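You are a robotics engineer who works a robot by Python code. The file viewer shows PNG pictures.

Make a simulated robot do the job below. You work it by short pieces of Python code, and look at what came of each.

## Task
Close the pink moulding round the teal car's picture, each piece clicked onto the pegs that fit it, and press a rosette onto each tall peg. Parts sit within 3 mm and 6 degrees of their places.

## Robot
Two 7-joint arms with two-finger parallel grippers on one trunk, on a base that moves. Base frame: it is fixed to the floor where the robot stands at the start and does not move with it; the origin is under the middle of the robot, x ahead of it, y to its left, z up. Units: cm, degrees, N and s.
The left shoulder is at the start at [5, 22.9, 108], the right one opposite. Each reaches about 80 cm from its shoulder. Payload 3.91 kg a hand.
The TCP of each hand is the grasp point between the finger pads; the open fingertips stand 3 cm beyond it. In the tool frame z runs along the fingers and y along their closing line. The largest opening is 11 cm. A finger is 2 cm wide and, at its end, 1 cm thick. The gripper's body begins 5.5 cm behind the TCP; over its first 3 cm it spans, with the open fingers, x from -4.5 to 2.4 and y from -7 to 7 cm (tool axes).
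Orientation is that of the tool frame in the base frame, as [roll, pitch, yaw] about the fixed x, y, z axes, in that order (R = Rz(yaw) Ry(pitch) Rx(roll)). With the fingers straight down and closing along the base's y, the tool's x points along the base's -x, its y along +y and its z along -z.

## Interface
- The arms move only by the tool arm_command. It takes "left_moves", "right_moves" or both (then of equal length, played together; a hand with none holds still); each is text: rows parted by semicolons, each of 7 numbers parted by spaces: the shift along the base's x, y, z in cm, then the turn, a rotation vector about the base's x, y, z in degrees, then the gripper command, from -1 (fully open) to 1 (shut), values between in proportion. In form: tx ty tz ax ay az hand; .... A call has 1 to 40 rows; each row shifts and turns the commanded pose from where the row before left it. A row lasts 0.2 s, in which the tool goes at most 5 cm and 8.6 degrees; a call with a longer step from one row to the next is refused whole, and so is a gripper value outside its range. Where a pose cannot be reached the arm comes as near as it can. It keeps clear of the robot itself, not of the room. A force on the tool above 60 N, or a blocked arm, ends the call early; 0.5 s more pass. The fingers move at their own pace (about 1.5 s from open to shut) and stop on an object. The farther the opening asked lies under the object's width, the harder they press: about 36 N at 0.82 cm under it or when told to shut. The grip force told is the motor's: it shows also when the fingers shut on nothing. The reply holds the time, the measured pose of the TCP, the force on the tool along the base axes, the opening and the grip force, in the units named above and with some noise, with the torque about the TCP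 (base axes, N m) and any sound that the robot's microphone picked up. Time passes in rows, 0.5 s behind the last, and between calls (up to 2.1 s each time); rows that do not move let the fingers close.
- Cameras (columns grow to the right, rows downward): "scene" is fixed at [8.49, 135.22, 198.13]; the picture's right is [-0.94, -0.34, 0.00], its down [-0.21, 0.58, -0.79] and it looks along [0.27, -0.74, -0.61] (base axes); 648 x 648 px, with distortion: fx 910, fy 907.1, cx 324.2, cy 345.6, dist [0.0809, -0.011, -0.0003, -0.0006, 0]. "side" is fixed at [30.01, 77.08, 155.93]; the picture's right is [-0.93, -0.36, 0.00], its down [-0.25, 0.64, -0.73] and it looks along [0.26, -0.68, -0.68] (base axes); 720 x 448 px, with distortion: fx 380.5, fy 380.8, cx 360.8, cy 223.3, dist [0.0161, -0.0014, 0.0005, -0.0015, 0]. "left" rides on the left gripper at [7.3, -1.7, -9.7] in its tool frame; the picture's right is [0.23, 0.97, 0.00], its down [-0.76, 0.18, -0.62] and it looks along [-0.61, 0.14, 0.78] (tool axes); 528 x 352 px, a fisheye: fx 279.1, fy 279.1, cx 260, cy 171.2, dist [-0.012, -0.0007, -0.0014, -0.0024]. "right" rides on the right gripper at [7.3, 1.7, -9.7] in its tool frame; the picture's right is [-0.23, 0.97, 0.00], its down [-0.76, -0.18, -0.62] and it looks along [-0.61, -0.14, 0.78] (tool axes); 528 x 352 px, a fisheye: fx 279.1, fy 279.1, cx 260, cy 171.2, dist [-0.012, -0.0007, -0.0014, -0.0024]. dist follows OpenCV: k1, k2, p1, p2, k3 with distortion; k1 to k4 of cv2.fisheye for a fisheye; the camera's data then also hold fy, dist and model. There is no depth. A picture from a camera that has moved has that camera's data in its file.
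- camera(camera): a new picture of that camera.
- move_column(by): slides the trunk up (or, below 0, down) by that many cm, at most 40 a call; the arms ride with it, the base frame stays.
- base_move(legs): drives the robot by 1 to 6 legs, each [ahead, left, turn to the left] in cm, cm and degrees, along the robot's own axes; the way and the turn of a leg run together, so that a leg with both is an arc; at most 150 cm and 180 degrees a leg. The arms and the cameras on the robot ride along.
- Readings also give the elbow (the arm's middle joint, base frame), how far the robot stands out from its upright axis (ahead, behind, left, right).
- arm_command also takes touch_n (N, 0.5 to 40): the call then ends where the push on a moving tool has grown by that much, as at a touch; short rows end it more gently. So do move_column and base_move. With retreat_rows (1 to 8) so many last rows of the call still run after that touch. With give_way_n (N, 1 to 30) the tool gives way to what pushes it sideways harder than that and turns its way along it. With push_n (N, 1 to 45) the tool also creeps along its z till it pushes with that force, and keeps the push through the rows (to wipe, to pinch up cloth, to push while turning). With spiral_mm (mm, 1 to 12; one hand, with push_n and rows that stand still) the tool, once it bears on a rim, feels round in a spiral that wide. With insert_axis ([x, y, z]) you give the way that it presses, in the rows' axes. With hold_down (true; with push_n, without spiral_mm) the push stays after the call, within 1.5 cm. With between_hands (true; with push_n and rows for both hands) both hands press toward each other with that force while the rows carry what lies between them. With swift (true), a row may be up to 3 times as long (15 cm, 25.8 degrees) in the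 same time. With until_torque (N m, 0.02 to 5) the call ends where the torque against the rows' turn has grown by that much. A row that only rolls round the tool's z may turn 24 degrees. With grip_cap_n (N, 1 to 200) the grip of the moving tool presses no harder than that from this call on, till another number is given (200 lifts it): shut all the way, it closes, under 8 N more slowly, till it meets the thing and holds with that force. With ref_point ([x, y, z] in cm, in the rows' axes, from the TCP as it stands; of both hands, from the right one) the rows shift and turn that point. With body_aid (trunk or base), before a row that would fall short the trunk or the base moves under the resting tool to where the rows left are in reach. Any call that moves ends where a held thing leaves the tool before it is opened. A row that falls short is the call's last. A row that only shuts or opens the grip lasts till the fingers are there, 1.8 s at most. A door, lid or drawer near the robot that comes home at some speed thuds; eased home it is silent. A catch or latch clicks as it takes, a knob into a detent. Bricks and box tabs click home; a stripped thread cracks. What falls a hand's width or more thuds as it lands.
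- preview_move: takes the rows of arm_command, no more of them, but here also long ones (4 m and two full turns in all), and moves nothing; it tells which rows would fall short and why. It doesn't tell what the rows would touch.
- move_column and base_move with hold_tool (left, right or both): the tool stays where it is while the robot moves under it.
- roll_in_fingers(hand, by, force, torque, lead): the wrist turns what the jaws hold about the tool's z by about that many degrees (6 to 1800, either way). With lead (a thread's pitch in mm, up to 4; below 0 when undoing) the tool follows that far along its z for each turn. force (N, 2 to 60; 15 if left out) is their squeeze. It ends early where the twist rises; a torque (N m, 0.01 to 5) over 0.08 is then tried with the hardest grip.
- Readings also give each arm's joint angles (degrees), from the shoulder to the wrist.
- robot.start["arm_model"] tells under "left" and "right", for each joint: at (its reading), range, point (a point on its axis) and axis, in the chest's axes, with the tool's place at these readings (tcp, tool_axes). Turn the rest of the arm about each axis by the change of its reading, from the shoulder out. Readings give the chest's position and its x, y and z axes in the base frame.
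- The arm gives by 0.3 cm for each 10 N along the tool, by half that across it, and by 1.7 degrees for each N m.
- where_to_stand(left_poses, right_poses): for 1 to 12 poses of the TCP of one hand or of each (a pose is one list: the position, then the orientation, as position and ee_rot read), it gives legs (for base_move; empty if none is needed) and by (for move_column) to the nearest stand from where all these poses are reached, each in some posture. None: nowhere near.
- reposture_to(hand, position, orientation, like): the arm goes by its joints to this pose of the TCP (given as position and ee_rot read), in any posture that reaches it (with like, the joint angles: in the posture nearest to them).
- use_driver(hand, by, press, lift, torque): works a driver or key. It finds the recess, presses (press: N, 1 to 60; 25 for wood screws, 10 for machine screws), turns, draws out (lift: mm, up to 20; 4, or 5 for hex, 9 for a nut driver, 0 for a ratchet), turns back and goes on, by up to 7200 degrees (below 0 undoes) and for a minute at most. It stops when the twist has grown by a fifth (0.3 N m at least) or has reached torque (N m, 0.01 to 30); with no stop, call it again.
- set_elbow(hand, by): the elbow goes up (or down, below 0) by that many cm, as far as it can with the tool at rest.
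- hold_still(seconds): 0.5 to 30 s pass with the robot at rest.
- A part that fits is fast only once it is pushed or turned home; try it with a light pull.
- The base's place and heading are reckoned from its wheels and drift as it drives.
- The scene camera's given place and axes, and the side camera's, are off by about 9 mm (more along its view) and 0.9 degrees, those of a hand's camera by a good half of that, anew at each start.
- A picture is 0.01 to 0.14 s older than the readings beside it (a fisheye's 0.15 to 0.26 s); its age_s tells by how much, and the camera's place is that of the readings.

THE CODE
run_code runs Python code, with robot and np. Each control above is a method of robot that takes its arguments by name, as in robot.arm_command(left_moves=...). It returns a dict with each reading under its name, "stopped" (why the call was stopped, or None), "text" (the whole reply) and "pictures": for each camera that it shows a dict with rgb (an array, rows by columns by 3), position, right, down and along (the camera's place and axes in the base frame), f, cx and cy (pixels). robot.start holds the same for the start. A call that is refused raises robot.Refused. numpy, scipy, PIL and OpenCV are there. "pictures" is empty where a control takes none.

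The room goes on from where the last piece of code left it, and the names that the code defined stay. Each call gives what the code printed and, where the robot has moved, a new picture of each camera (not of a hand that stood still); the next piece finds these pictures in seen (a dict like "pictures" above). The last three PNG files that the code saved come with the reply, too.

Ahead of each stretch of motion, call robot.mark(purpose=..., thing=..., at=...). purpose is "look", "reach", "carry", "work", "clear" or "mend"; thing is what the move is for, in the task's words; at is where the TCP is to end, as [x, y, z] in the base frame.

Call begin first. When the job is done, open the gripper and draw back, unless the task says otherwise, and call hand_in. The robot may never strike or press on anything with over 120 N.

Request:
begin()

```text
The code runs in /workdir/runs/start0.
time_s: 0.0
left_position: [38.28, 16.51, 107.34]
left_ee_rot: [180.0, -0.1, -179.9]
left_ft_force: [0.4, -0.5, 0.3]
left_wrist_torque: [0.0, 0.02, -0.04]
left_grip_width: 11.0
left_finger_force: 0.0
left_joint angles: [109.4, 43.3, -78.2, 109.5, -67.4, 108.1, -108.7]
left_elbow: [27.46, 42.57, 116.22]
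right_position: [39.53, -13.23, 106.19]
right_ee_rot: [180.0, 0.0, 179.9]
right_ft_force: [-0.8, 0.3, 0.7]
right_wrist_torque: [0.0, 0.0, -0.02]
right_grip_width: 11.02
right_finger_force: 0.1
right_joint angles: [97.0, 34.4, -65.6, 106.3, -75.4, 115.2, -103.6]
right_elbow: [31.31, -39.03, 112.08]
trunk travel left (down, up): [-30.0, 20.3]
robot x, y, heading: [-0.26, 0.05, 0.1]
stands out: [44.0, 29.5, 49.1, 45.7]
chest position: [-0.02, 0.12, 108.0]
chest axes: [[1.0, 0.0, 0.0], [0.0, 1.0, 0.0], [0.0, 0.0, 1.0]]
at 0 s; pictures: scene, right, left, side
```

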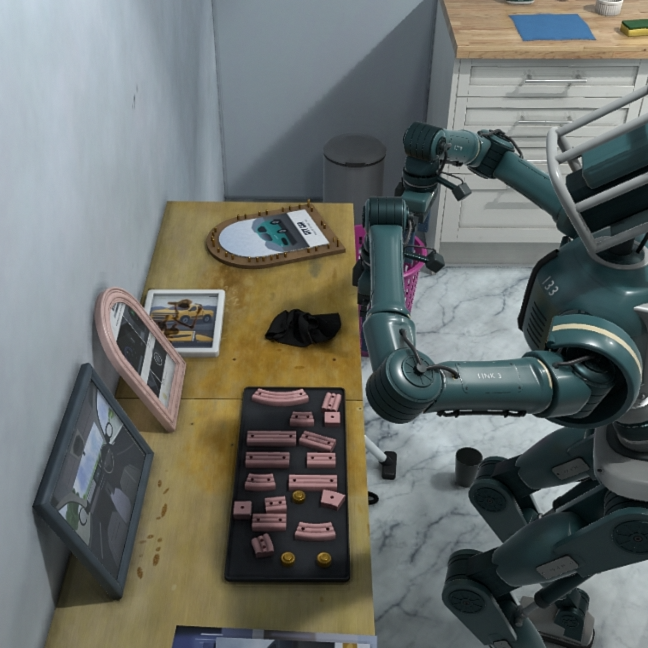

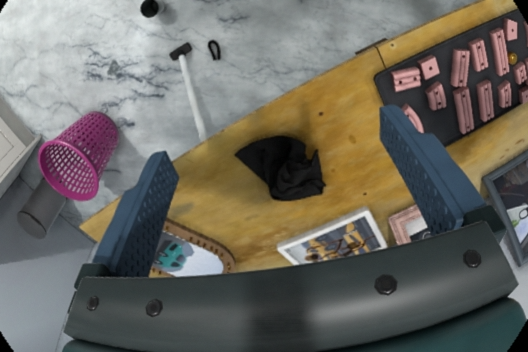

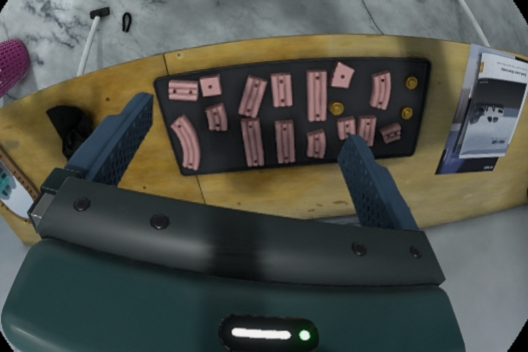

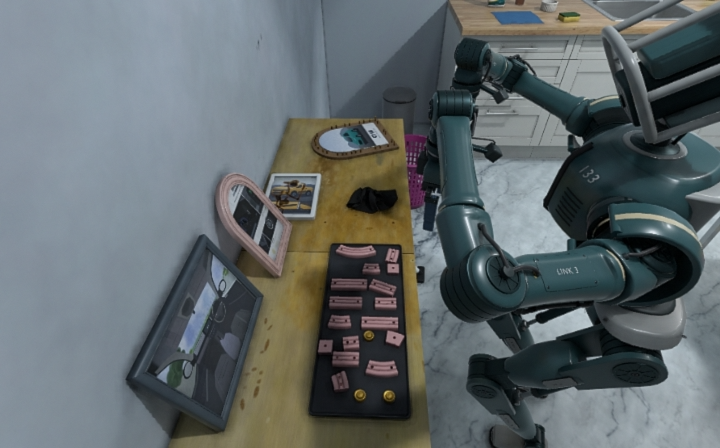

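```python
import cv2, json
from PIL import Image
S=robot.start
print(S.keys())
for k,v in S['pictures'].items():
    print(k,{a:b for a,b in v.items() if a!='rgb'})
def crop(img,x0,y0,x1,y1,s,name):
    c=img[y0:y1,x0:x1]
    c=cv2.resize(c,None,fx=s,fy=s,interpolation=cv2.INTER_CUBIC)
    Image.fromarray(c).save(name)
P=S['pictures']
crop(P['scene']['rgb'],195,190,360,280,7,'a.png')
crop(P['scene']['rgb'],215,375,365,590,5,'b.png')
crop(P['left']['rgb'],145,45,440,185,4,'c.png')
print(S['arm_model'])
print(S['text'])
```

```text
dict_keys(['stopped', 'text', 'time_s', 'left_position', 'left_ee_rot', 'left_ft_force', 'left_wrist_torque', 'left_grip_width', 'left_finger_force', 'left_joint angles', 'left_elbow', 'right_position', 'right_ee_rot', 'right_ft_force', 'right_wrist_torque', 'right_grip_width', 'right_finger_force', 'right_joint angles', 'right_elbow', 'trunk travel left (down, up)', 'robot x, y, heading', 'stands out', 'chest position', 'chest axes', 'pictures', 'arm_model'])
scene {'position': array([  8.49, 135.22, 198.13]), 'right': array([-0.9412, -0.3378,  0.    ]), 'down': array([-0.2077,  0.5787, -0.7887]), 'along': array([ 0.2664, -0.7423, -0.6148]), 'f': 910.0, 'cx': 324.2, 'cy': 345.6, 'fy': 907.1, 'dist': array([ 0.0809, -0.011 , -0.0003, -0.0006,  0.    ]), 'model': 'radial', 'age_s': 0.031}
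right {'position': array([ 32.27, -11.59, 116.11]), 'right': array([ 2.285e-01,  9.735e-01, -5.000e-04]), 'down': array([ 0.7611, -0.1784,  0.6235]), 'along': array([ 0.607 , -0.1429, -0.7818]), 'f': 279.1, 'cx': 260.0, 'cy': 171.2, 'fy': 279.1, 'dist': array([-0.012 , -0.0007, -0.0014, -0.0024]), 'model': 'fisheye', 'age_s': 0.184}
left {'position': array([ 30.79,  14.98, 117.08]), 'right': array([-0.2274,  0.9738,  0.    ]), 'down': array([0.7601, 0.1775, 0.6252]), 'along': array([ 0.6087,  0.1421, -0.7805]), 'f': 279.1, 'cx': 260.0, 'cy': 171.2, 'fy': 279.1, 'dist': array([-0.012 , -0.0007, -0.0014, -0.0024]), 'model': 'fisheye', 'age_s': 0.247}
side {'position': array([ 30.01,  77.08, 155.93]), 'right': array([-0.9325, -0.3613,  0.    ]), 'down': array([-0.2466,  0.6366, -0.7307]), 'along': array([ 0.264 , -0.6814, -0.6827]), 'f': 380.5, 'cx': 360.8, 'cy': 223.3, 'fy': 380.8, 'dist': array([ 0.0161, -0.0014,  0.0005, -0.0015,  0.    ]), 'model': 'radial', 'age_s': 0.031}
{'left': {'at': [109.38, 43.32, -78.23, 109.45, -67.39, 108.11, -108.66], 'range': [[-66.0, 170.0], [-23.0, 147.0], [-147.0, 147.0], [2.0, 144.0], [-164.0, 164.0], [-115.0, 115.0], [-172.0, 172.0]], 'point': [[5.0, 16.46, 0.0], [5.0, 22.9, 0.0], [11.38, 29.28, 2.25], [27.41, 42.74, 8.32], [32.01, 34.92, 12.04], [38.23, 16.56, 18.38], [38.23, 16.56, 12.88]], 'axis': [[0.0, -1.0, 0.0], [-0.3319, 0.0, 0.9433], [-0.6864, -0.686, -0.2415], [0.4569, -0.1484, -0.8771], [-0.305, 0.9001, -0.3112], [0.947, 0.3211, 0.0007], [-0.0008, 0.0002, 1.0]], 'slides': [False, False, False, False, False, False, False], 'tcp': [38.24, 16.56, -0.62], 'tool_axes': [[-1.0, -0.0012, -0.0008], [-0.0012, 1.0, -0.0002], [0.0008, -0.0002, -1.0]]}, 'right': {'at': [96.96, 34.39, -65.61, 106.3, -75.39, 115.16, -103.57], 'range': [[-66.0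, 170.0], [-23.0, 147.0], [-147.0, 147.0], [2.0, 144.0], [-164.0, 164.0], [-115.0, 115.0], [-172.0, 172.0]], 'point': [[5.0, -16.46, 0.0], [5.0, -22.9, 0.0], [12.62, -28.15, 0.93], [31.32, -38.9, 4.04], [35.18, -31.12, 8.58], [39.51, -13.17, 17.25], [39.51, -13.17, 11.75]], 'axis': [[0.0, -1.0, 0.0], [0.1211, 0.0, -0.9926], [0.8192, -0.5648, 0.0999], [-0.3418, -0.3407, 0.8758], [0.2122, 0.8799, 0.4251], [-0.9721, 0.2346, -0.0002], [0.0001, -0.0001, -1.0]], 'slides': [False, False, False, False, False, False, False], 'tcp': [39.52, -13.17, -1.75], 'tool_axes': [[-1.0, 0.0, -0.0001], [0.0, 1.0, -0.0001], [0.0001, -0.0001, -1.0]]}}
time_s: 0.0
left_position: [38.28, 16.51, 107.34]
left_ee_rot: [180.0, -0.1, -179.9]
left_ft_force: [0.4, -0.5, 0.3]
left_wrist_torque: [0.0, 0.02, -0.04]
left_grip_width: 11.0
left_finger_force: 0.0
left_joint angles: [109.4, 43.3, -78.2, 109.5, -67.4, 108.1, -108.7]
left_elbow: [27.46, 42.57, 116.22]
right_position: [39.53, -13.23, 106.19]
right_ee_rot: [180.0, 0.0, 179.9]
right_ft_force: [-0.8, 0.3, 0.7]
right_wrist_torque: [0.0, 0.0, -0.02]
right_grip_width: 11.02
right_finger_force: 0.1
right_joint angles: [97.0, 34.4, -65.6, 106.3, -75.4, 115.2, -103.6]
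right_elbow: [31.31, -39.03, 112.08]
trunk travel left (down, up): [-30.0, 20.3]
robot x, y, heading: [-0.26, 0.05, 0.1]
stands out: [44.0, 29.5, 49.1, 45.7]
chest position: [-0.02, 0.12, 108.0]
chest axes: [[1.0, 0.0, 0.0], [0.0, 1.0, 0.0], [0.0, 0.0, 1.0]]
at 0 s; pictures: a.png, b.png, c.png
```

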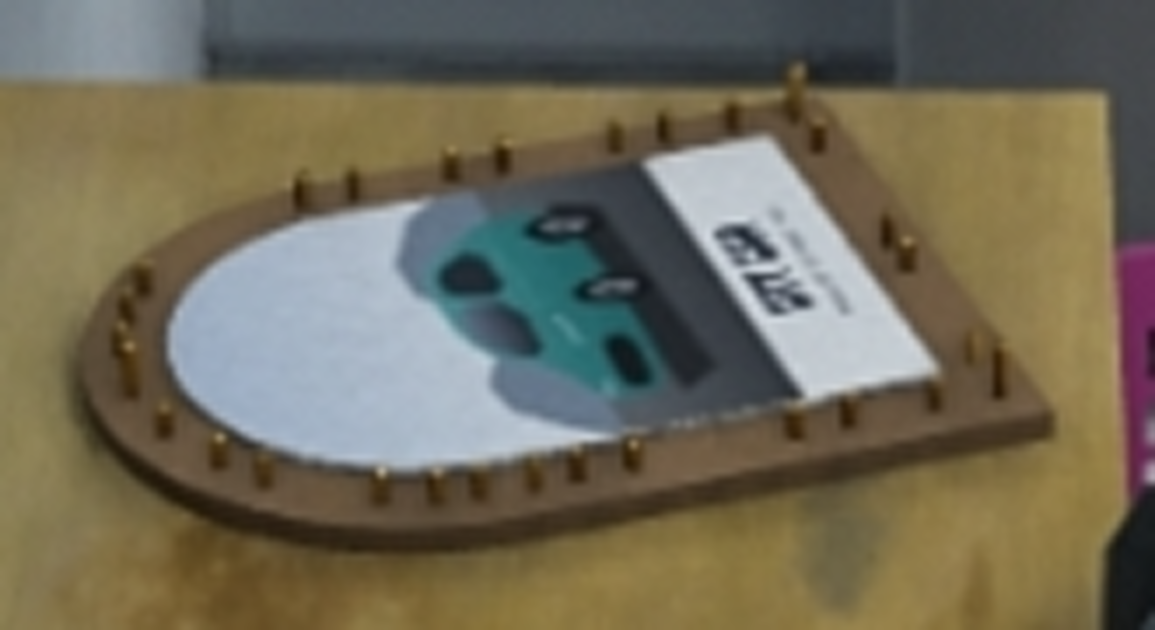

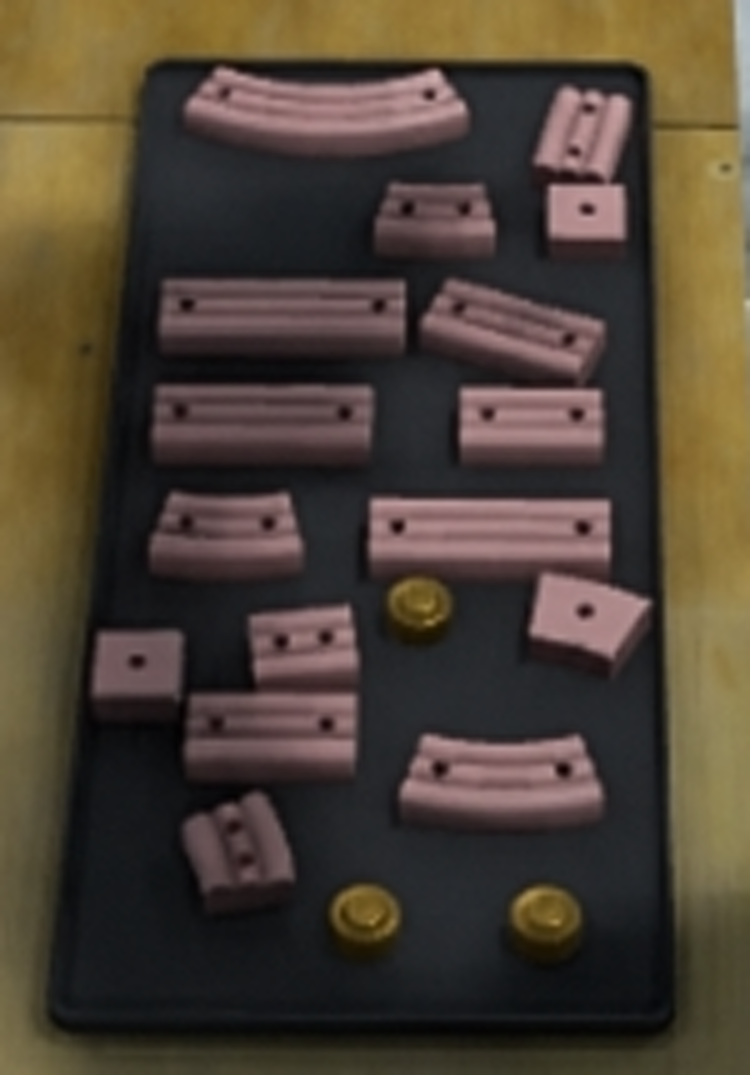

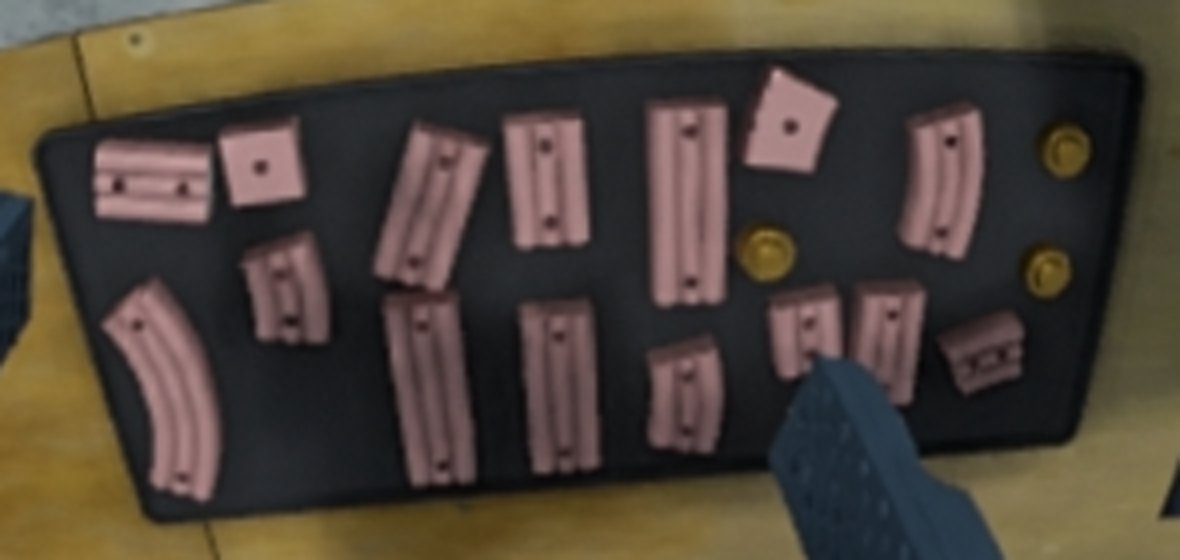

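```python
from scipy.spatial.transform import Rotation as Rot
from scipy.optimize import least_squares
def camR(c): return np.array([c['right'],c['down'],c['along']],float)
def Kof(c): return np.array([[c['f'],0,c['cx']],[0,c.get('fy',c['f']),c['cy']],[0,0,1.]])
def proj(c,X):
    X=np.atleast_2d(np.array(X,float)); Y=(X-np.array(c['position']))@camR(c).T
    d=np.array(c['dist'],float)
    if c['model']=='fisheye':
        r=np.hypot(Y[:,0],Y[:,1]); th=np.arctan2(r,Y[:,2])
        td=th*(1+d[0]*th**2+d[1]*th**4+d[2]*th**6+d[3]*th**8)
        s=td/np.maximum(r,1e-9)
        return np.c_[c['f']*Y[:,0]*s+c['cx'],c['fy']*Y[:,1]*s+c['cy']]
    x=Y[:,0]/Y[:,2];y=Y[:,1]/Y[:,2];r2=x*x+y*y
    k=1+d[0]*r2+d[1]*r2**2+d[4]*r2**3
    xd=x*k+2*d[2]*x*y+d[3]*(r2+2*x*x); yd=y*k+d[2]*(r2+2*y*y)+2*d[3]*x*y
    return np.c_[c['f']*xd+c['cx'],c['fy']*yd+c['cy']]
def ray(c,uv):
    uv=np.atleast_2d(np.array(uv,float)); d=np.array(c['dist'],float)
    if c['model']=='fisheye':
        x=(uv[:,0]-c['cx'])/c['f']; y=(uv[:,1]-c['cy'])/c['fy']; td=np.hypot(x,y); th=td.copy()
        for i in range(12):
            th=td/(1+d[0]*th**2+d[1]*th**4+d[2]*th**6+d[3]*th**8)
        s=np.sin(th)/np.maximum(td,1e-9)
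        v=np.c_[x*s,y*s,np.cos(th)]
    else:
        n=cv2.undistortPoints(uv.reshape(-1,1,2),Kof(c),d).reshape(-1,2)
        v=np.c_[n,np.ones(len(n))]; v/=np.linalg.norm(v,axis=1)[:,None]
    w=v@camR(c); return w/np.linalg.norm(w,axis=1)[:,None]
def onz(c,uv,z):
    r=ray(c,uv); p=np.array(c['position']); t=(z-p[2])/r[:,2]; return p+r*t[:,None]
def tri(obs):
    A=np.zeros((3,3));b=np.zeros(3)
    for c,uv in obs:
        r=ray(c,uv)[0]; M=np.eye(3)-np.outer(r,r); A+=M;b+=M@np.array(c['position'])
    X=np.linalg.solve(A,b)
    return X,[np.round(proj(c,X)[0]-np.array(uv),1) for c,uv in obs]
def ortho(c,x0,x1,y0,y1,z,s=20):
    # picture: up = +x, left = +y
    xs=x1-(np.arange(int((x1-x0)*s))+.5)/s; ys=y1-(np.arange(int((y1-y0)*s))+.5)/s
    X,Y=np.meshgrid(xs,ys,indexing='ij')
    uv=proj(c,np.c_[X.ravel(),Y.ravel(),np.full(X.size,z)]).astype(np.float32)
    return cv2.remap(c['rgb'],uv[:,0].reshape(X.shape),uv[:,1].reshape(X.shape),cv2.INTER_CUBIC)
def fb(p): return (215+(p[0]+.5)/5-.5,375+(p[1]+.5)/5-.5)
def fc(p): return (145+(p[0]+.5)/4-.5,45+(p[1]+.5)/4-.5)
for b,c in [((587,209),(260,167)),((584,611),(790,127)),((226,93),(137,325)),((379,305),(421,325)),((187,304),(442,466)),((583,527),(690,131)),((546,910),(1066,152)),((439,769),(941,233))]:
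    print(tri([(P['scene'],fb(b)),(P['left'],fc(c))]))
crop(P['side']['rgb'],300,110,410,170,10,'a.png')
crop(P['side']['rgb'],300,235,420,425,6,'b.png')
crop(P['right']['rgb'],140,205,260,285,9,'c.png')
```

```text
(array([49.74002081, 10.76755099, 76.99686613]), [array([8.7, 5.5]), array([-3.2, 12.2])])
(array([42.91896819, 30.4516389 , 77.2403193 ]), [array([9.7, 4.2]), array([-2.7, 11.3])])
(array([66.01533613,  4.0329496 , 69.69590004]), [array([17.7, 16. ]), array([-7.1, 22.7])])
(array([55.65957351, 18.3671548 , 76.50573179]), [array([8. , 6.5]), array([-3.7, 10.9])])
(array([62.83464092, 20.79661569, 76.26670995]), [array([6.9, 7.2]), array([-3.8,  9.4])])
(array([44.2638197 , 26.68808508, 77.22228198]), [array([9.6, 4.4]), array([-2.8, 11.7])])
(array([39.94249926, 42.86453559, 76.76290283]), [array([10. ,  3.8]), array([-2.5,  9.7])])
(array([45.34300831, 38.7327181 , 76.86260655]), [array([9.5, 4.8]), array([-2.8, 10.1])])
at 0 s; pictures: a.png, b.png, c.png
```

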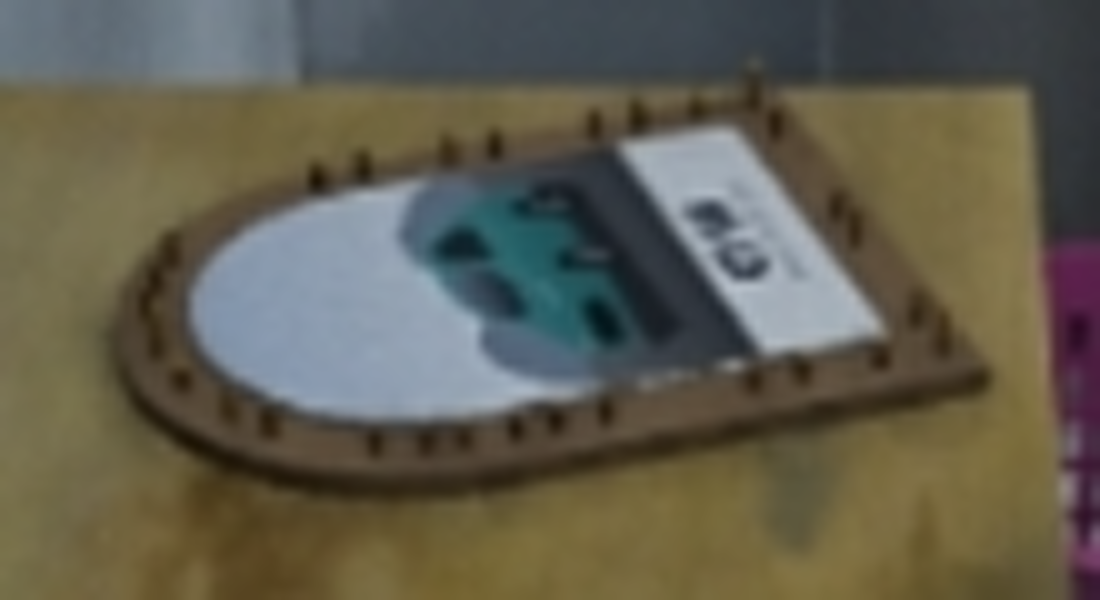

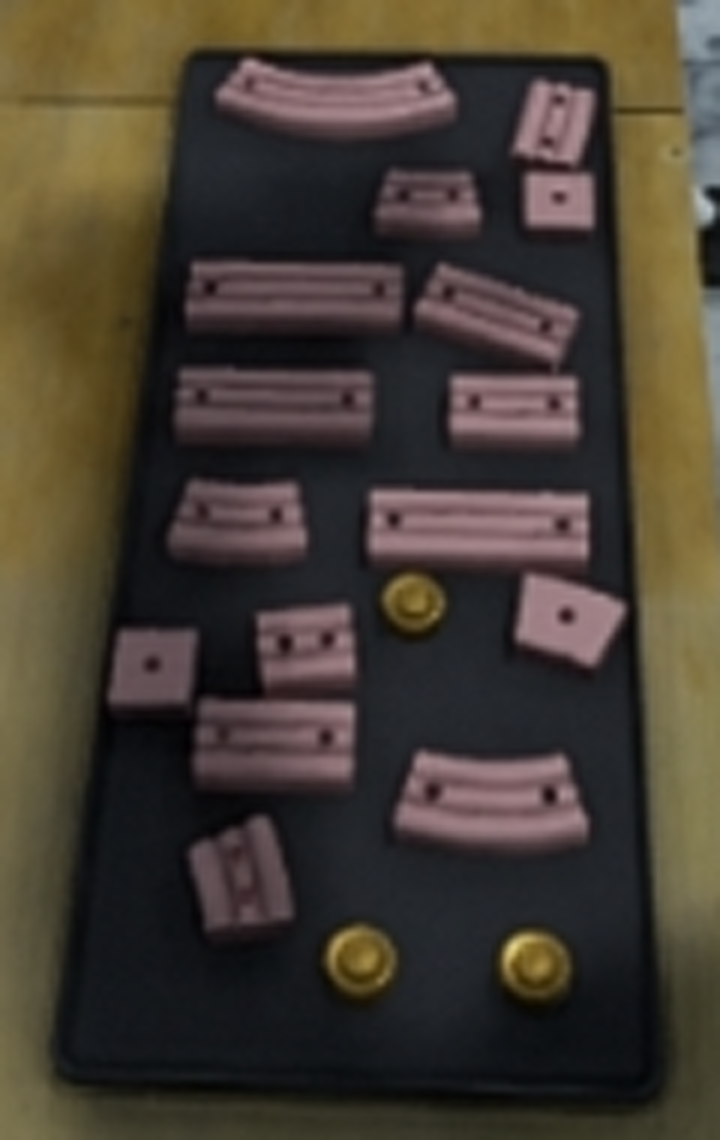

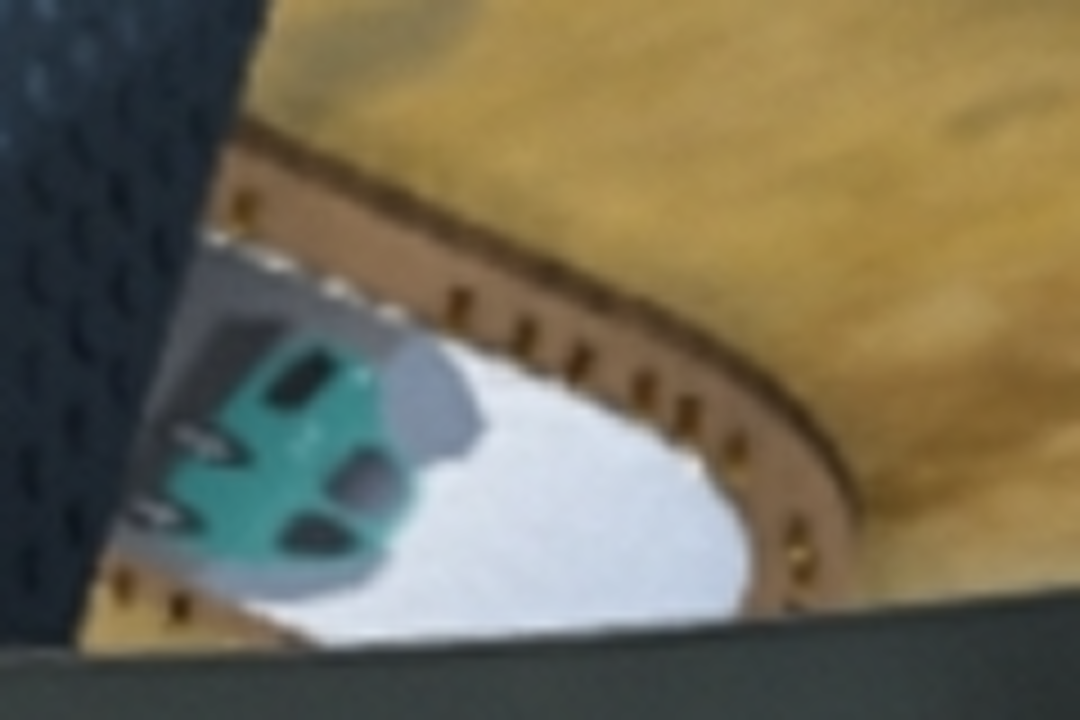

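```python
import time
def snap(name,n=4):
    cs=[]
    for i in range(n):
        r=robot.camera(camera=name); cs.append(r['pictures'][name])
    c=dict(cs[-1]); c['rgb']=np.clip(np.mean([x['rgb'].astype(float) for x in cs],0)+.5,0,255).astype(np.uint8)
    for k in ['position','right','down','along']: c[k]=np.mean([x[k] for x in cs],0)
    c['n']=n; c['last']={k:v for k,v in r.items() if k!='pictures'}; c['all']=cs
    return c
t=time.time()
A0={k:snap(k,4) for k in ['scene','side','left','right']}
print(time.time()-t)
print(A0['left']['last'])
for x in A0['left']['all']: print(x['position'],x['along'],x['right'])
print(np.std(A0['left']['all'][0]['rgb'].astype(float)-A0['left']['all'][1]['rgb']))
crop(A0['left']['rgb'],145,45,440,185,5,'a.png')
crop(A0['right']['rgb'],360,10,528,170,7,'b.png')
crop(A0['scene']['rgb'],80,190,380,450,4,'c.png')
```

```text
10.868356466293335
{'stopped': None, 'text': 'taken', 'taken': ''}
[ 30.79  14.98 117.08] [ 0.6087  0.1421 -0.7805] [-0.2274  0.9738  0.    ]
[ 30.79  14.98 117.08] [ 0.6087  0.1421 -0.7805] [-0.2274  0.9738  0.    ]
[ 30.79  14.98 117.08] [ 0.6087  0.1421 -0.7805] [-0.2274  0.9738  0.    ]
[ 30.79  14.98 117.08] [ 0.6087  0.1421 -0.7805] [-0.2274  0.9738  0.    ]
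1.659378064615186
at 0 s; pictures: a.png, b.png, c.png
```

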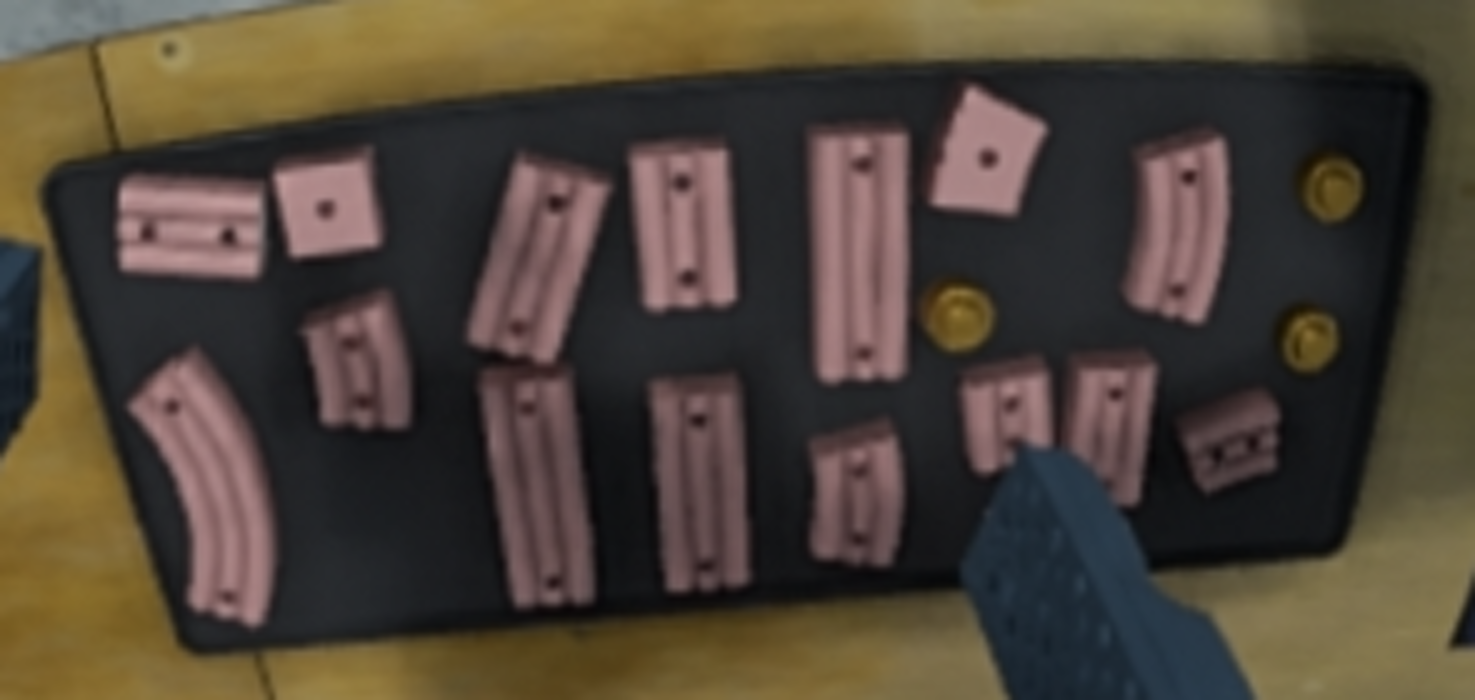

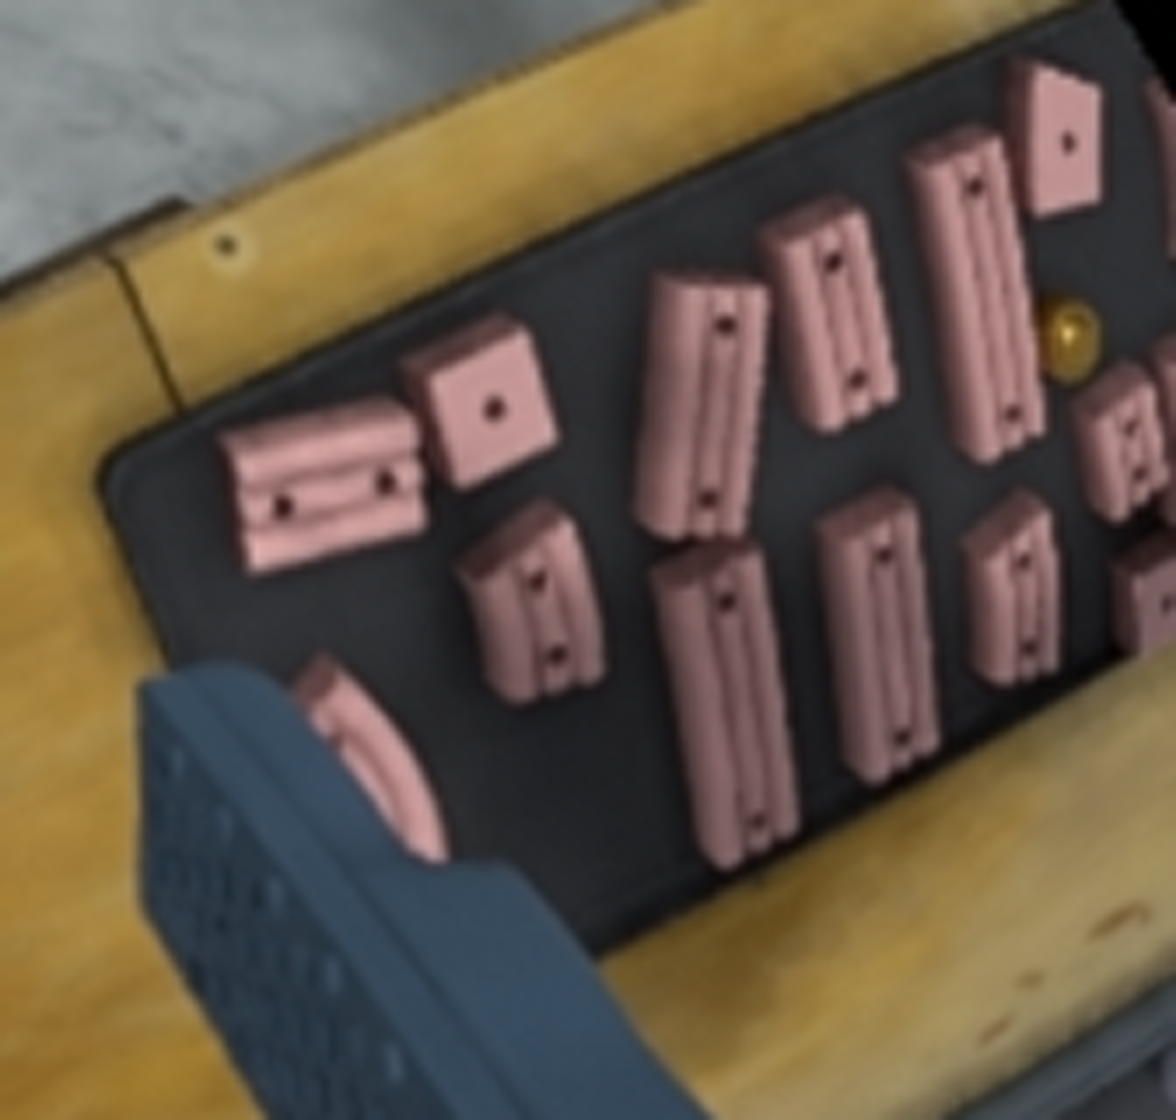

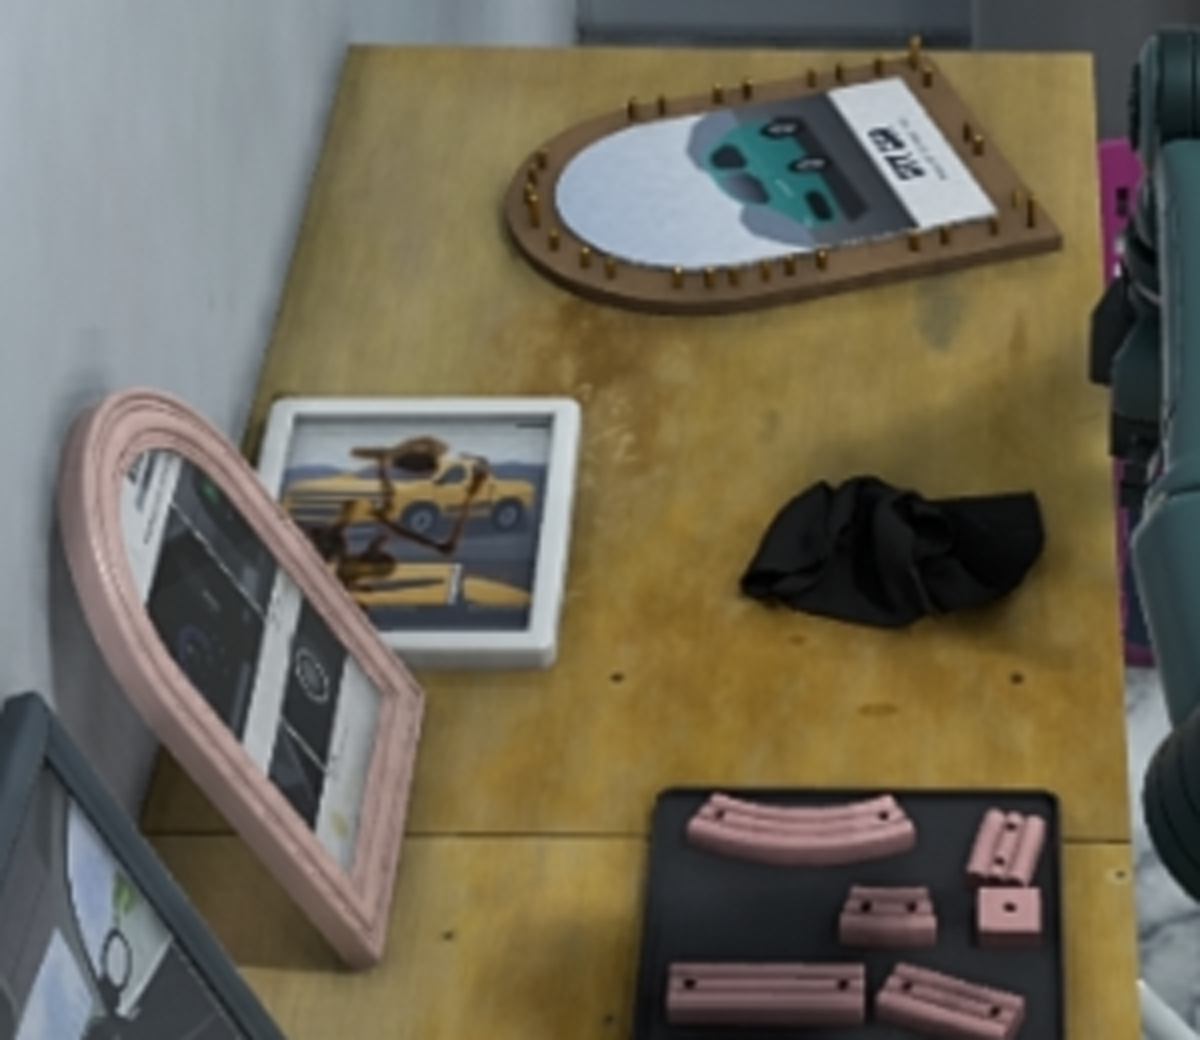

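```python
def un(p,x0,y0,s): return np.array([x0+(p[0]+.5)/s-.5,y0+(p[1]+.5)/s-.5])
sc=dict(A0=(226,93),A1=(430,94),B0=(589,106),B1=(575,151),C0=(407,208),C1=(464,209),D0=(587,209),E0=(187,304),E1=(379,305),F0=(459,307),F1=(568,339),G0=(180,411),G1=(345,412),H0=(487,413),H1=(577,414),I0=(185,523),I1=(268,524),J0=(397,526),J1=(583,527),K0=(585,611),L0=(137,661),M0=(281,641),M1=(326,637),N0=(216,723),N1=(326,724),O0=(439,769),O1=(564,770),Q0=(235,827),Q1=(245,860))
sd=dict(A0=(249,84),A1=(424,87),B0=(558,100),B1=(547,142),C0=(402,194),C1=(454,194),D0=(559,197),E0=(210,287),E1=(380,290),F0=(447,293),F1=(546,326),G0=(201,396),G1=(348,399),H0=(474,402),H1=(554,404),I0=(201,512),I1=(276,516),J0=(393,520),J1=(562,524),K0=(567,615),L0=(152,664),M0=(285,643),M1=(328,639),N0=(222,735),N1=(326,737),O0=(432,792),O1=(549,795),Q0=(236,856),Q1=(246,893))
lf=dict(A0=(227,597),A1=(172,406),B0=(149,232),B1=(229,236),C0=(362,402),C1=(351,343),D0=(326,208),E0=(553,582),E1=(527,407),F0=(517,328),F1=(556,202),G0=(706,567),G1=(699,419),H0=(688,277),H1=(682,182),I0=(857,540),I1=(858,470),J0=(863,354),J1=(862,163),K0=(988,158),M1=(1012,404),N1=(1115,393),O0=(1177,291),O1=(1188,177),Q0=(1215,455),Q1=(1251,442))
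rt=dict(B0=(283,506),B1=(386,483),C0=(556,654),C1=(538,580),D0=(494,408),E0=(757,822),E1=(726,600),F0=(708,498),F1=(725,324),G0=(903,737),G1=(883,554),H0=(857,379),H1=(833,261),I0=(1029,649),I1=(1022,560),J0=(1013,414),J1=(975,186),K0=(1068,142),M0=(1139,471),M1=(1131,430))
OB={'scene':{k:un(v,215,375,5) for k,v in sc.items()},'side':{k:un(v,300,235,6) for k,v in sd.items()},'left':{k:un(v,145,45,5) for k,v in lf.items()},'right':{k:un(v,360,10,7) for k,v in rt.items()}}
# pegs (mid height), in order round the frame
pg_sc=[(795,92),(732,116),(663,128),(615,137),(503,157),(451,163),(352,185),(302,190),(143,278),(128,305),(122,335),(128,370),(164,420),(218,450),(263,470),(380,485),(435,487),(478,483),(533,473),(577,465),(632,455),(795,422),(849,410),(934,395),(998,370),(972,345),(906,252),(887,230),(818,135)]
pg_sd={0:(754,88),1:(697,106),2:(637,116),3:(595,126),4:(494,146),5:(448,151),6:(362,166),7:(318,178),8:(170,245),12:(180,379),13:(229,409),14:(268,424),15:(375,441),16:(426,441),17:(463,438),18:(516,429),19:(555,422),20:(605,412),21:(756,380),22:(801,372),23:(879,357),24:(942,335),25:(917,311),26:(854,227),27:(838,208),28:(776,124)}
pg_rt={21:(243,210),20:(460,308),19:(526,338),18:(578,362),17:(643,391),16:(686,415),15:(735,450),14:(798,540),4:(123,586),5:(179,607)}
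for i,v in enumerate(pg_sc): OB['scene']['p%d'%i]=un(v,195,190,7)
for i,v in pg_sd.items(): OB['side']['p%d'%i]=un(v,300,110,10)
for i,v in pg_rt.items(): OB['right']['p%d'%i]=un(v,140,205,9)
OB['scene']['dot']=un((1120,875),80,190,4); OB['left']['dot']=un((169,49),145,45,5); OB['right']['dot']=un((227,245),360,10,7)
def adj(c,d):
    c=dict(c); R=Rot.from_rotvec(np.radians(d[3:6])).as_matrix()
    c['position']=np.array(c['position'])+d[:3]
    for k in ['right','down','along']: c[k]=R@np.array(c[k])
    return c
cn=list(OB); names=sorted({k for c in cn for k in OB[c] if sum(k in OB[d] for d in cn)>=2})
X0=np.array([tri([(A0[c],OB[c][k]) for c in cn if k in OB[c]])[0] for k in names])
hid=[i for i,k in enumerate(names) if k[0] in 'ABCEFGHIJMNOQ']; pid=[i for i,k in enumerate(names) if k[0]=='p' and k not in('p0','p11','p24')]
def res(v):
    X=v[26:].reshape(-1,3); r=[]
    for j,c in enumerate(cn):
        cc=adj(A0[c],v[6*j:6*j+6]); ii=[i for i,k in enumerate(names) if k in OB[c]]
        w=np.array([1/0.6 if names[i][0]=='p' else 1/0.25 for i in ii])
        r.append(((proj(cc,X[ii])-np.array([OB[c][names[i]] for i in ii]))*w[:,None]).ravel())
        s=1 if j<2 else .55
        r.append(v[6*j:6*j+3]/(0.55*s)); r.append(v[6*j+3:6*j+6]/(0.55*s))
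    r.append((X[hid,2]-v[24])/0.05); r.append((X[pid,2]-v[25])/0.05)
    return np.concatenate(r)
sol=least_squares(res,np.r_[np.zeros(24),77,76,X0.ravel()],loss='soft_l1')
v=sol.x; print(sol.cost,np.round(v[:24].reshape(4,6),2),v[24:26])
XW={k:x for k,x in zip(names,v[26:].reshape(-1,3))}
CC={c:adj(A0[c],v[6*j:6*j+6]) for j,c in enumerate(cn)}
for k in names: print(k,np.round(XW[k],2))
for p in 'ABCEFGHIJMNOQ': print(p,round(np.linalg.norm(XW[p+'0']-XW[p+'1']),2))
PG=np.array([XW['p%d'%i] if 'p%d'%i in XW else onz(CC['scene'],OB['scene']['p%d'%i],v[25])[0] for i in range(29)])
print([(i,round(np.linalg.norm((PG[i]-PG[(i+1)%29])[:2]),2)) for i in range(29)])
```

```text
1312.753277968795 [[ 2.2270e+01 -1.2012e+02 -8.0970e+01 -3.2940e+01 -1.1200e+00 -5.7000e-01]
 [ 7.7000e-01 -6.2030e+01 -3.8770e+01 -3.3870e+01 -1.7000e-01 -1.9000e-01]
 [-1.0000e-02  1.0000e-02  8.0000e-02 -3.1730e+01 -5.0000e-02  3.6000e-01]
 [-1.4900e+00  2.6570e+01  1.0600e+00 -3.3530e+01 -1.3000e+00 -2.4000e-01]] [117.13263391 117.16421739]
A0 [ 30.81  14.97 117.14]
A1 [ 30.8   14.97 117.14]
B0 [ 30.8   14.97 117.14]
B1 [ 30.8   14.97 117.14]
C0 [ 30.8   14.98 117.14]
C1 [ 30.8   14.98 117.14]
D0 [ 30.8   14.97 117.14]
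E0 [ 30.81  14.98 117.13]
E1 [ 30.8   14.98 117.14]
F0 [ 30.8   14.98 117.14]
F1 [ 30.79  14.98 117.14]
G0 [ 30.8   14.98 117.13]
G1 [ 30.8   14.98 117.13]
H0 [ 30.8   14.98 117.13]
H1 [ 30.79  14.98 117.13]
I0 [ 30.8   14.99 117.13]
I1 [ 30.8   14.99 117.13]
J0 [ 30.8   14.99 117.13]
J1 [ 30.79  14.98 117.13]
K0 [ 30.79  14.99 117.13]
L0 [ 30.8   14.99 117.13]
M0 [ 30.8   14.99 117.13]
M1 [ 30.8   14.99 117.13]
N0 [ 30.8   14.99 117.13]
N1 [ 30.8   14.99 117.13]
O0 [ 30.79  14.99 117.13]
O1 [ 30.79  14.99 117.13]
Q0 [ 30.8   15.   117.12]
Q1 [ 30.8   15.   117.12]
dot [ 30.79  14.97 117.14]
p0 [ 30.82  14.93 117.17]
p1 [ 30.82  14.93 117.17]
p12 [ 160.75 -288.77  117.15]
p13 [ 175.33 -330.81  117.15]
p14 [ 30.83  14.95 117.16]
p15 [ 30.82  14.95 117.16]
p16 [ 30.82  14.94 117.16]
p17 [ 30.82  14.94 117.16]
p18 [ 30.82  14.94 117.16]
p19 [ 30.82  14.94 117.16]
p2 [ 30.82  14.93 117.17]
p20 [ 30.82  14.94 117.16]
p21 [ 30.81  14.94 117.16]
p22 [ 30.81  14.94 117.16]
p23 [ 30.81  14.94 117.16]
p24 [ 30.81  14.94 117.16]
p25 [ 30.81  14.94 117.16]
p26 [ 30.81  14.94 117.17]
p27 [ 30.81  14.94 117.17]
p28 [ 30.82  14.93 117.17]
p3 [ 30.82  14.93 117.17]
p4 [ 30.83  14.93 117.17]
p5 [ 30.83  14.93 117.17]
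p6 [ 108.88 -183.35  117.2 ]
p7 [ 145.17 -268.69  117.18]
p8 [ 166.81 -299.97  117.16]
A 0.01
B 0.0
C 0.0
E 0.01
F 0.0
G 0.0
H 0.0
I 0.0
J 0.01
M 0.0
N 0.0
O 0.0
Q 0.0
[(0, np.float64(0.0)), (1, np.float64(0.0)), (2, np.float64(0.0)), (3, np.float64(0.0)), (4, np.float64(0.0)), (5, np.float64(213.09)), (6, np.float64(92.73)), (7, np.float64(38.03)), (8, np.float64(343.43)), (9, np.float64(0.12)), (10, np.float64(0.04)), (11, np.float64(330.6)), (12, np.float64(44.5)), (13, np.float64(374.74)), (14, np.float64(0.0)), (15, np.float64(0.0)), (16, np.float64(0.0)), (17, np.float64(0.0)), (18, np.float64(0.0)), (19, np.float64(0.0)), (20, np.float64(0.0)), (21, np.float64(0.0)), (22, np.float64(0.0)), (23, np.float64(0.0)), (24, np.float64(0.0)), (25, np.float64(0.0)), (26, np.float64(0.0)), (27, np.float64(0.0)), (28, np.float64(0.0))]
at 0 s; pictures: none, as the robot has not moved
```

```python
X0=np.array([np.mean([onz(A0[c],OB[c][k],77)[0] for c in cn if k in OB[c]],0) for k in names])
sol=least_squares(res,np.r_[np.zeros(24),77,77,X0.ravel()],method='lm')
v=sol.x; np.set_printoptions(suppress=True,linewidth=160); print(sol.cost,np.round(v[:24].reshape(4,6),2),v[24:26])
XW={k:x for k,x in zip(names,v[26:].reshape(-1,3))}
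CC={c:adj(A0[c],v[6*j:6*j+6]) for j,c in enumerate(cn)}
for k in names: print(k,np.round(XW[k],2),[np.round(proj(CC[c],XW[k])[0]-OB[c][k],1).tolist() for c in cn if k in OB[c]])
for p in 'ABCEFGHIJMNOQ': print(p,round(np.linalg.norm(XW[p+'0']-XW[p+'1']),2))
PG=np.array([XW['p%d'%i] if 'p%d'%i in XW else onz(CC['scene'],OB['scene']['p%d'%i],v[25])[0] for i in range(29)])
print([(i,float(round(np.linalg.norm((PG[i]-PG[(i+1)%29])[:2]),2))) for i in range(29)])
```

```text
46.210513178919896 [[-0.81 -0.02  0.11  0.43  0.73 -0.61]
 [ 0.28 -0.56 -0.11  0.35 -0.83  0.18]
 [ 0.15  0.23  0.82  0.75  0.39  0.17]
 [ 0.01 -0.05 -0.83 -0.34  0.29 -0.47]] [77.01742441 76.93979585]
A0 [63.56 10.14 77.03] [[-0.2, -0.1], [0.1, -0.2], [0.1, -0.3]]
A1 [55.8   7.49 77.03] [[-0.0, 0.1], [-0.2, -0.1], [-0.0, -0.1]]
B0 [49.54  6.12 77.04] [[0.0, 0.4], [0.1, 0.1], [-0.3, 0.1], [0.1, 0.0]]
B1 [49.24  8.78 77.05] [[-0.1, 0.2], [0.0, 0.1], [-0.1, 0.2], [-0.1, -0.2]]
C0 [54.36 13.98 77.01] [[-0.1, -0.1], [0.1, 0.0], [0.1, -0.2], [-0.0, 0.2]]
C1 [52.24 13.26 77.01] [[0.0, -0.2], [-0.2, 0.2], [-0.0, -0.1], [0.0, 0.0]]
D0 [47.71 11.74 77.05] [[0.0, -0.0], [0.0, 0.1], [-0.1, 0.1], [0.0, -0.1]]
E0 [60.33 21.83 77.02] [[-0.1, 0.0], [0.0, 0.0], [-0.2, -0.0], [0.2, -0.1]]
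E1 [53.41 19.42 77.02] [[0.1, -0.0], [-0.2, 0.0], [0.0, 0.0], [-0.0, -0.0]]
F0 [50.58 18.48 77.01] [[-0.1, -0.1], [0.2, -0.0], [0.1, -0.2], [-0.0, 0.1]]
F1 [46.06 18.71 77.01] [[0.2, 0.0], [-0.0, 0.1], [-0.1, 0.1], [0.1, 0.1]]
G0 [58.37 27.13 77.03] [[-0.1, 0.0], [-0.1, -0.1], [0.1, -0.2], [-0.1, 0.1]]
G1 [52.59 25.14 77.02] [[0.1, 0.1], [-0.1, 0.0], [-0.2, 0.1], [0.1, -0.0]]
H0 [47.63 23.4  77.01] [[0.1, 0.0], [0.1, -0.0], [0.0, 0.2], [-0.1, -0.0]]
H1 [44.51 22.33 77.  ] [[-0.0, 0.0], [0.1, -0.0], [-0.1, 0.1], [0.1, -0.0]]
I0 [56.04 32.19 77.01] [[-0.0, -0.1], [0.0, 0.0], [0.1, 0.0], [-0.1, -0.0]]
I1 [53.21 31.23 76.98] [[0.0, -0.0], [0.0, -0.2], [0.2, -0.0], [0.0, 0.1]]
J0 [48.79 29.83 77.03] [[-0.0, 0.0], [-0.0, -0.1], [0.2, -0.2], [-0.2, 0.1]]
J1 [42.46 27.61 77.01] [[0.1, 0.0], [0.1, -0.0], [0.0, 0.2], [-0.0, -0.1]]
K0 [41.08 31.43 77.11] [[0.1, -0.1], [-0.1, 0.1], [0.0, -0.0], [-0.1, 0.1]]
L0 [55.   38.92 77.19] [[0.0, 0.0], [-0.0, -0.0]]
M0 [50.67 36.29 77.04] [[0.1, 0.1], [0.1, 0.1], [-0.1, 0.2]]
M1 [49.28 35.59 77.05] [[-0.0, -0.0], [-0.2, 0.1], [-0.1, -0.0], [0.0, -0.3]]
N0 [51.42 40.47 77.02] [[-0.1, 0.1], [0.1, -0.1]]
N1 [47.84 39.21 77.01] [[0.0, -0.0], [-0.1, 0.0], [0.0, -0.0]]
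O0 [43.5  39.77 77.01] [[0.0, -0.0], [-0.1, -0.1], [0.1, -0.0]]
O1 [39.52 38.38 77.  ] [[-0.2, -0.1], [-0.0, -0.0], [0.1, -0.2]]
Q0 [49.12 44.38 76.99] [[-0.1, 0.0], [0.1, -0.2], [0.2, 0.0]]
Q1 [48.24 45.54 77.01] [[0.1, -0.1], [0.1, 0.2], [-0.1, 0.2]]
dot [43.88  5.77 75.22] [[0.0, -0.1], [0.1, 0.1], [-0.1, -0.1]]
p0 [ 79.93 -63.57  77.8 ] [[0.0, 0.0], [-0.0, -0.0]]
p1 [ 82.11 -62.55  76.94] [[-0.0, -0.2], [0.0, 0.3]]
p12 [ 93.39 -35.74  76.94] [[-0.1, 0.0], [0.2, -0.0]]
p13 [ 90.8  -34.57  76.94] [[-0.0, 0.1], [0.0, -0.2]]
p14 [ 88.93 -34.03  76.95] [[-0.3, -0.2], [-0.0, -0.1], [-0.1, -0.6]]
p15 [ 84.61 -34.38  76.94] [[0.0, 0.3], [0.0, -0.1], [-0.1, 0.2]]
p16 [ 82.81 -35.06  76.93] [[0.2, 0.0], [0.0, -0.1], [0.1, 0.2]]
p17 [ 81.54 -35.8   76.93] [[0.0, 0.0], [0.2, -0.2], [0.1, 0.1]]
p18 [ 79.97 -37.04  76.94] [[0.1, 0.0], [-0.0, -0.2], [0.1, 0.0]]
p19 [ 78.74 -38.01  76.94] [[0.0, 0.1], [0.0, -0.2], [0.1, -0.0]]
p2 [ 84.22 -60.84  76.94] [[0.0, -0.2], [-0.0, 0.3]]
p20 [ 77.2  -39.25  76.94] [[-0.1, 0.1], [-0.0, -0.1], [-0.0, -0.1]]
p21 [ 72.58 -43.27  76.94] [[0.0, -0.1], [-0.1, -0.1], [0.0, -0.1]]
p22 [ 71.06 -44.55  76.94] [[-0.1, 0.1], [0.2, -0.2]]
p23 [ 68.57 -46.53  76.94] [[-0.1, 0.1], [0.1, -0.1]]
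p24 [ 66.53 -47.68  77.72] [[0.1, 0.1], [-0.1, -0.2]]
p25 [ 68.33 -50.18  76.94] [[0.1, 0.0], [-0.2, -0.1]]
p26 [ 72.68 -55.43  76.94] [[0.0, -0.0], [-0.0, 0.0]]
p27 [ 73.82 -56.66  76.94] [[0.1, -0.0], [-0.1, 0.0]]
p28 [ 78.54 -62.31  76.94] [[0.1, -0.1], [-0.2, 0.2]]
p3 [ 85.65 -59.55  76.94] [[0.1, -0.1], [-0.1, 0.2]]
p4 [ 89.06 -56.71  76.94] [[-0.1, -0.1], [-0.0, -0.1], [0.0, -0.2]]
p5 [ 90.64 -55.54  76.94] [[0.0, 0.1], [0.0, 0.1], [-0.1, 0.2]]
p6 [ 93.52 -52.95  76.94] [[0.1, -0.2], [-0.1, 0.3]]
p7 [ 95.03 -51.83  76.94] [[0.1, 0.1], [-0.2, -0.2]]
p8 [ 98.07 -44.32  76.94] [[-0.0, -0.3], [0.1, 0.5]]
A 8.2
B 2.68
C 2.24
E 7.33
F 4.52
G 6.12
H 3.3
I 2.99
J 6.71
M 1.56
N 3.79
O 4.22
Q 1.46
[(0, 2.4), (1, 2.72), (2, 1.92), (3, 4.44), (4, 1.97), (5, 3.86), (6, 1.89), (7, 8.11), (8, 2.04), (9, 2.04), (10, 2.37), (11, 3.61), (12, 2.84), (13, 1.95), (14, 4.33), (15, 1.93), (16, 1.47), (17, 2.0), (18, 1.57), (19, 1.98), (20, 6.13), (21, 1.98), (22, 3.19), (23, 2.34), (24, 3.08), (25, 6.82), (26, 1.68), (27, 7.36), (28, 1.88)]
at 0 s; pictures: none, as the robot has not moved
```

```python
crop(A0['scene']['rgb'],340,380,648,648,4,'a.png')
crop(A0['right']['rgb'],0,0,270,260,4,'b.png')
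crop(A0['scene']['rgb'],300,110,560,380,4,'c.png')
print('cup',tri([(CC['scene'],(466,452)),(CC['right'],(149,8))]),onz(CC['scene'],(466,480),0))
print('head',tri([(CC['scene'],(389,465)),(CC['right'],(180,50)),(CC['left'],(100,13))]))
print('ring',tri([(CC['right'],(213,49)),(CC['left'],(127,21))]),onz(CC['right'],(213,49),0))
print('stick',onz(CC['right'],(203,138),0),onz(CC['scene'],(366,440),0))
print('basket',onz(CC['right'],(103,130),0),onz(CC['right'],(70,170),30))
print('edge',onz(CC['scene'],[(353,203),(364,400),(376,630),(167,201),(115,398)],75.2))
```

```text
cup (array([ 27.88633011, -53.13377024,  12.42501412]), [array([ 1.5, -0. ]), array([0.7, 0.9])]) [[ 27.23353681 -54.16795402   0.        ]]
head (array([ 49.78662103, -50.74730452,   1.39427805]), [array([0.2, 0.7]), array([1.1, 1. ]), array([-0.9, -1. ])])
ring (array([ 54.47843847, -38.91432022,  -5.07934444]), [array([0.2, 0.5]), array([ 0. , -0.5])]) [[ 53.32275154 -37.76602745   0.        ]]
stick [[ 94.10438483 -56.40271648   0.        ]] [[ 59.83941966 -60.19273425   0.        ]]
basket [[  74.37925608 -108.66852364    0.        ]] [[  76.46353445 -114.85860917   30.        ]]
edge [[ 70.09862247 -71.875448    75.2       ]
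 [ 43.80042241   3.0906807   75.2       ]
 [ 26.35334909  53.35298545  75.2       ]
 [117.31202729 -55.53909944  75.2       ]
 [ 91.07828414  19.3468467   75.2       ]]
at 0 s; pictures: a.png, b.png, c.png
```

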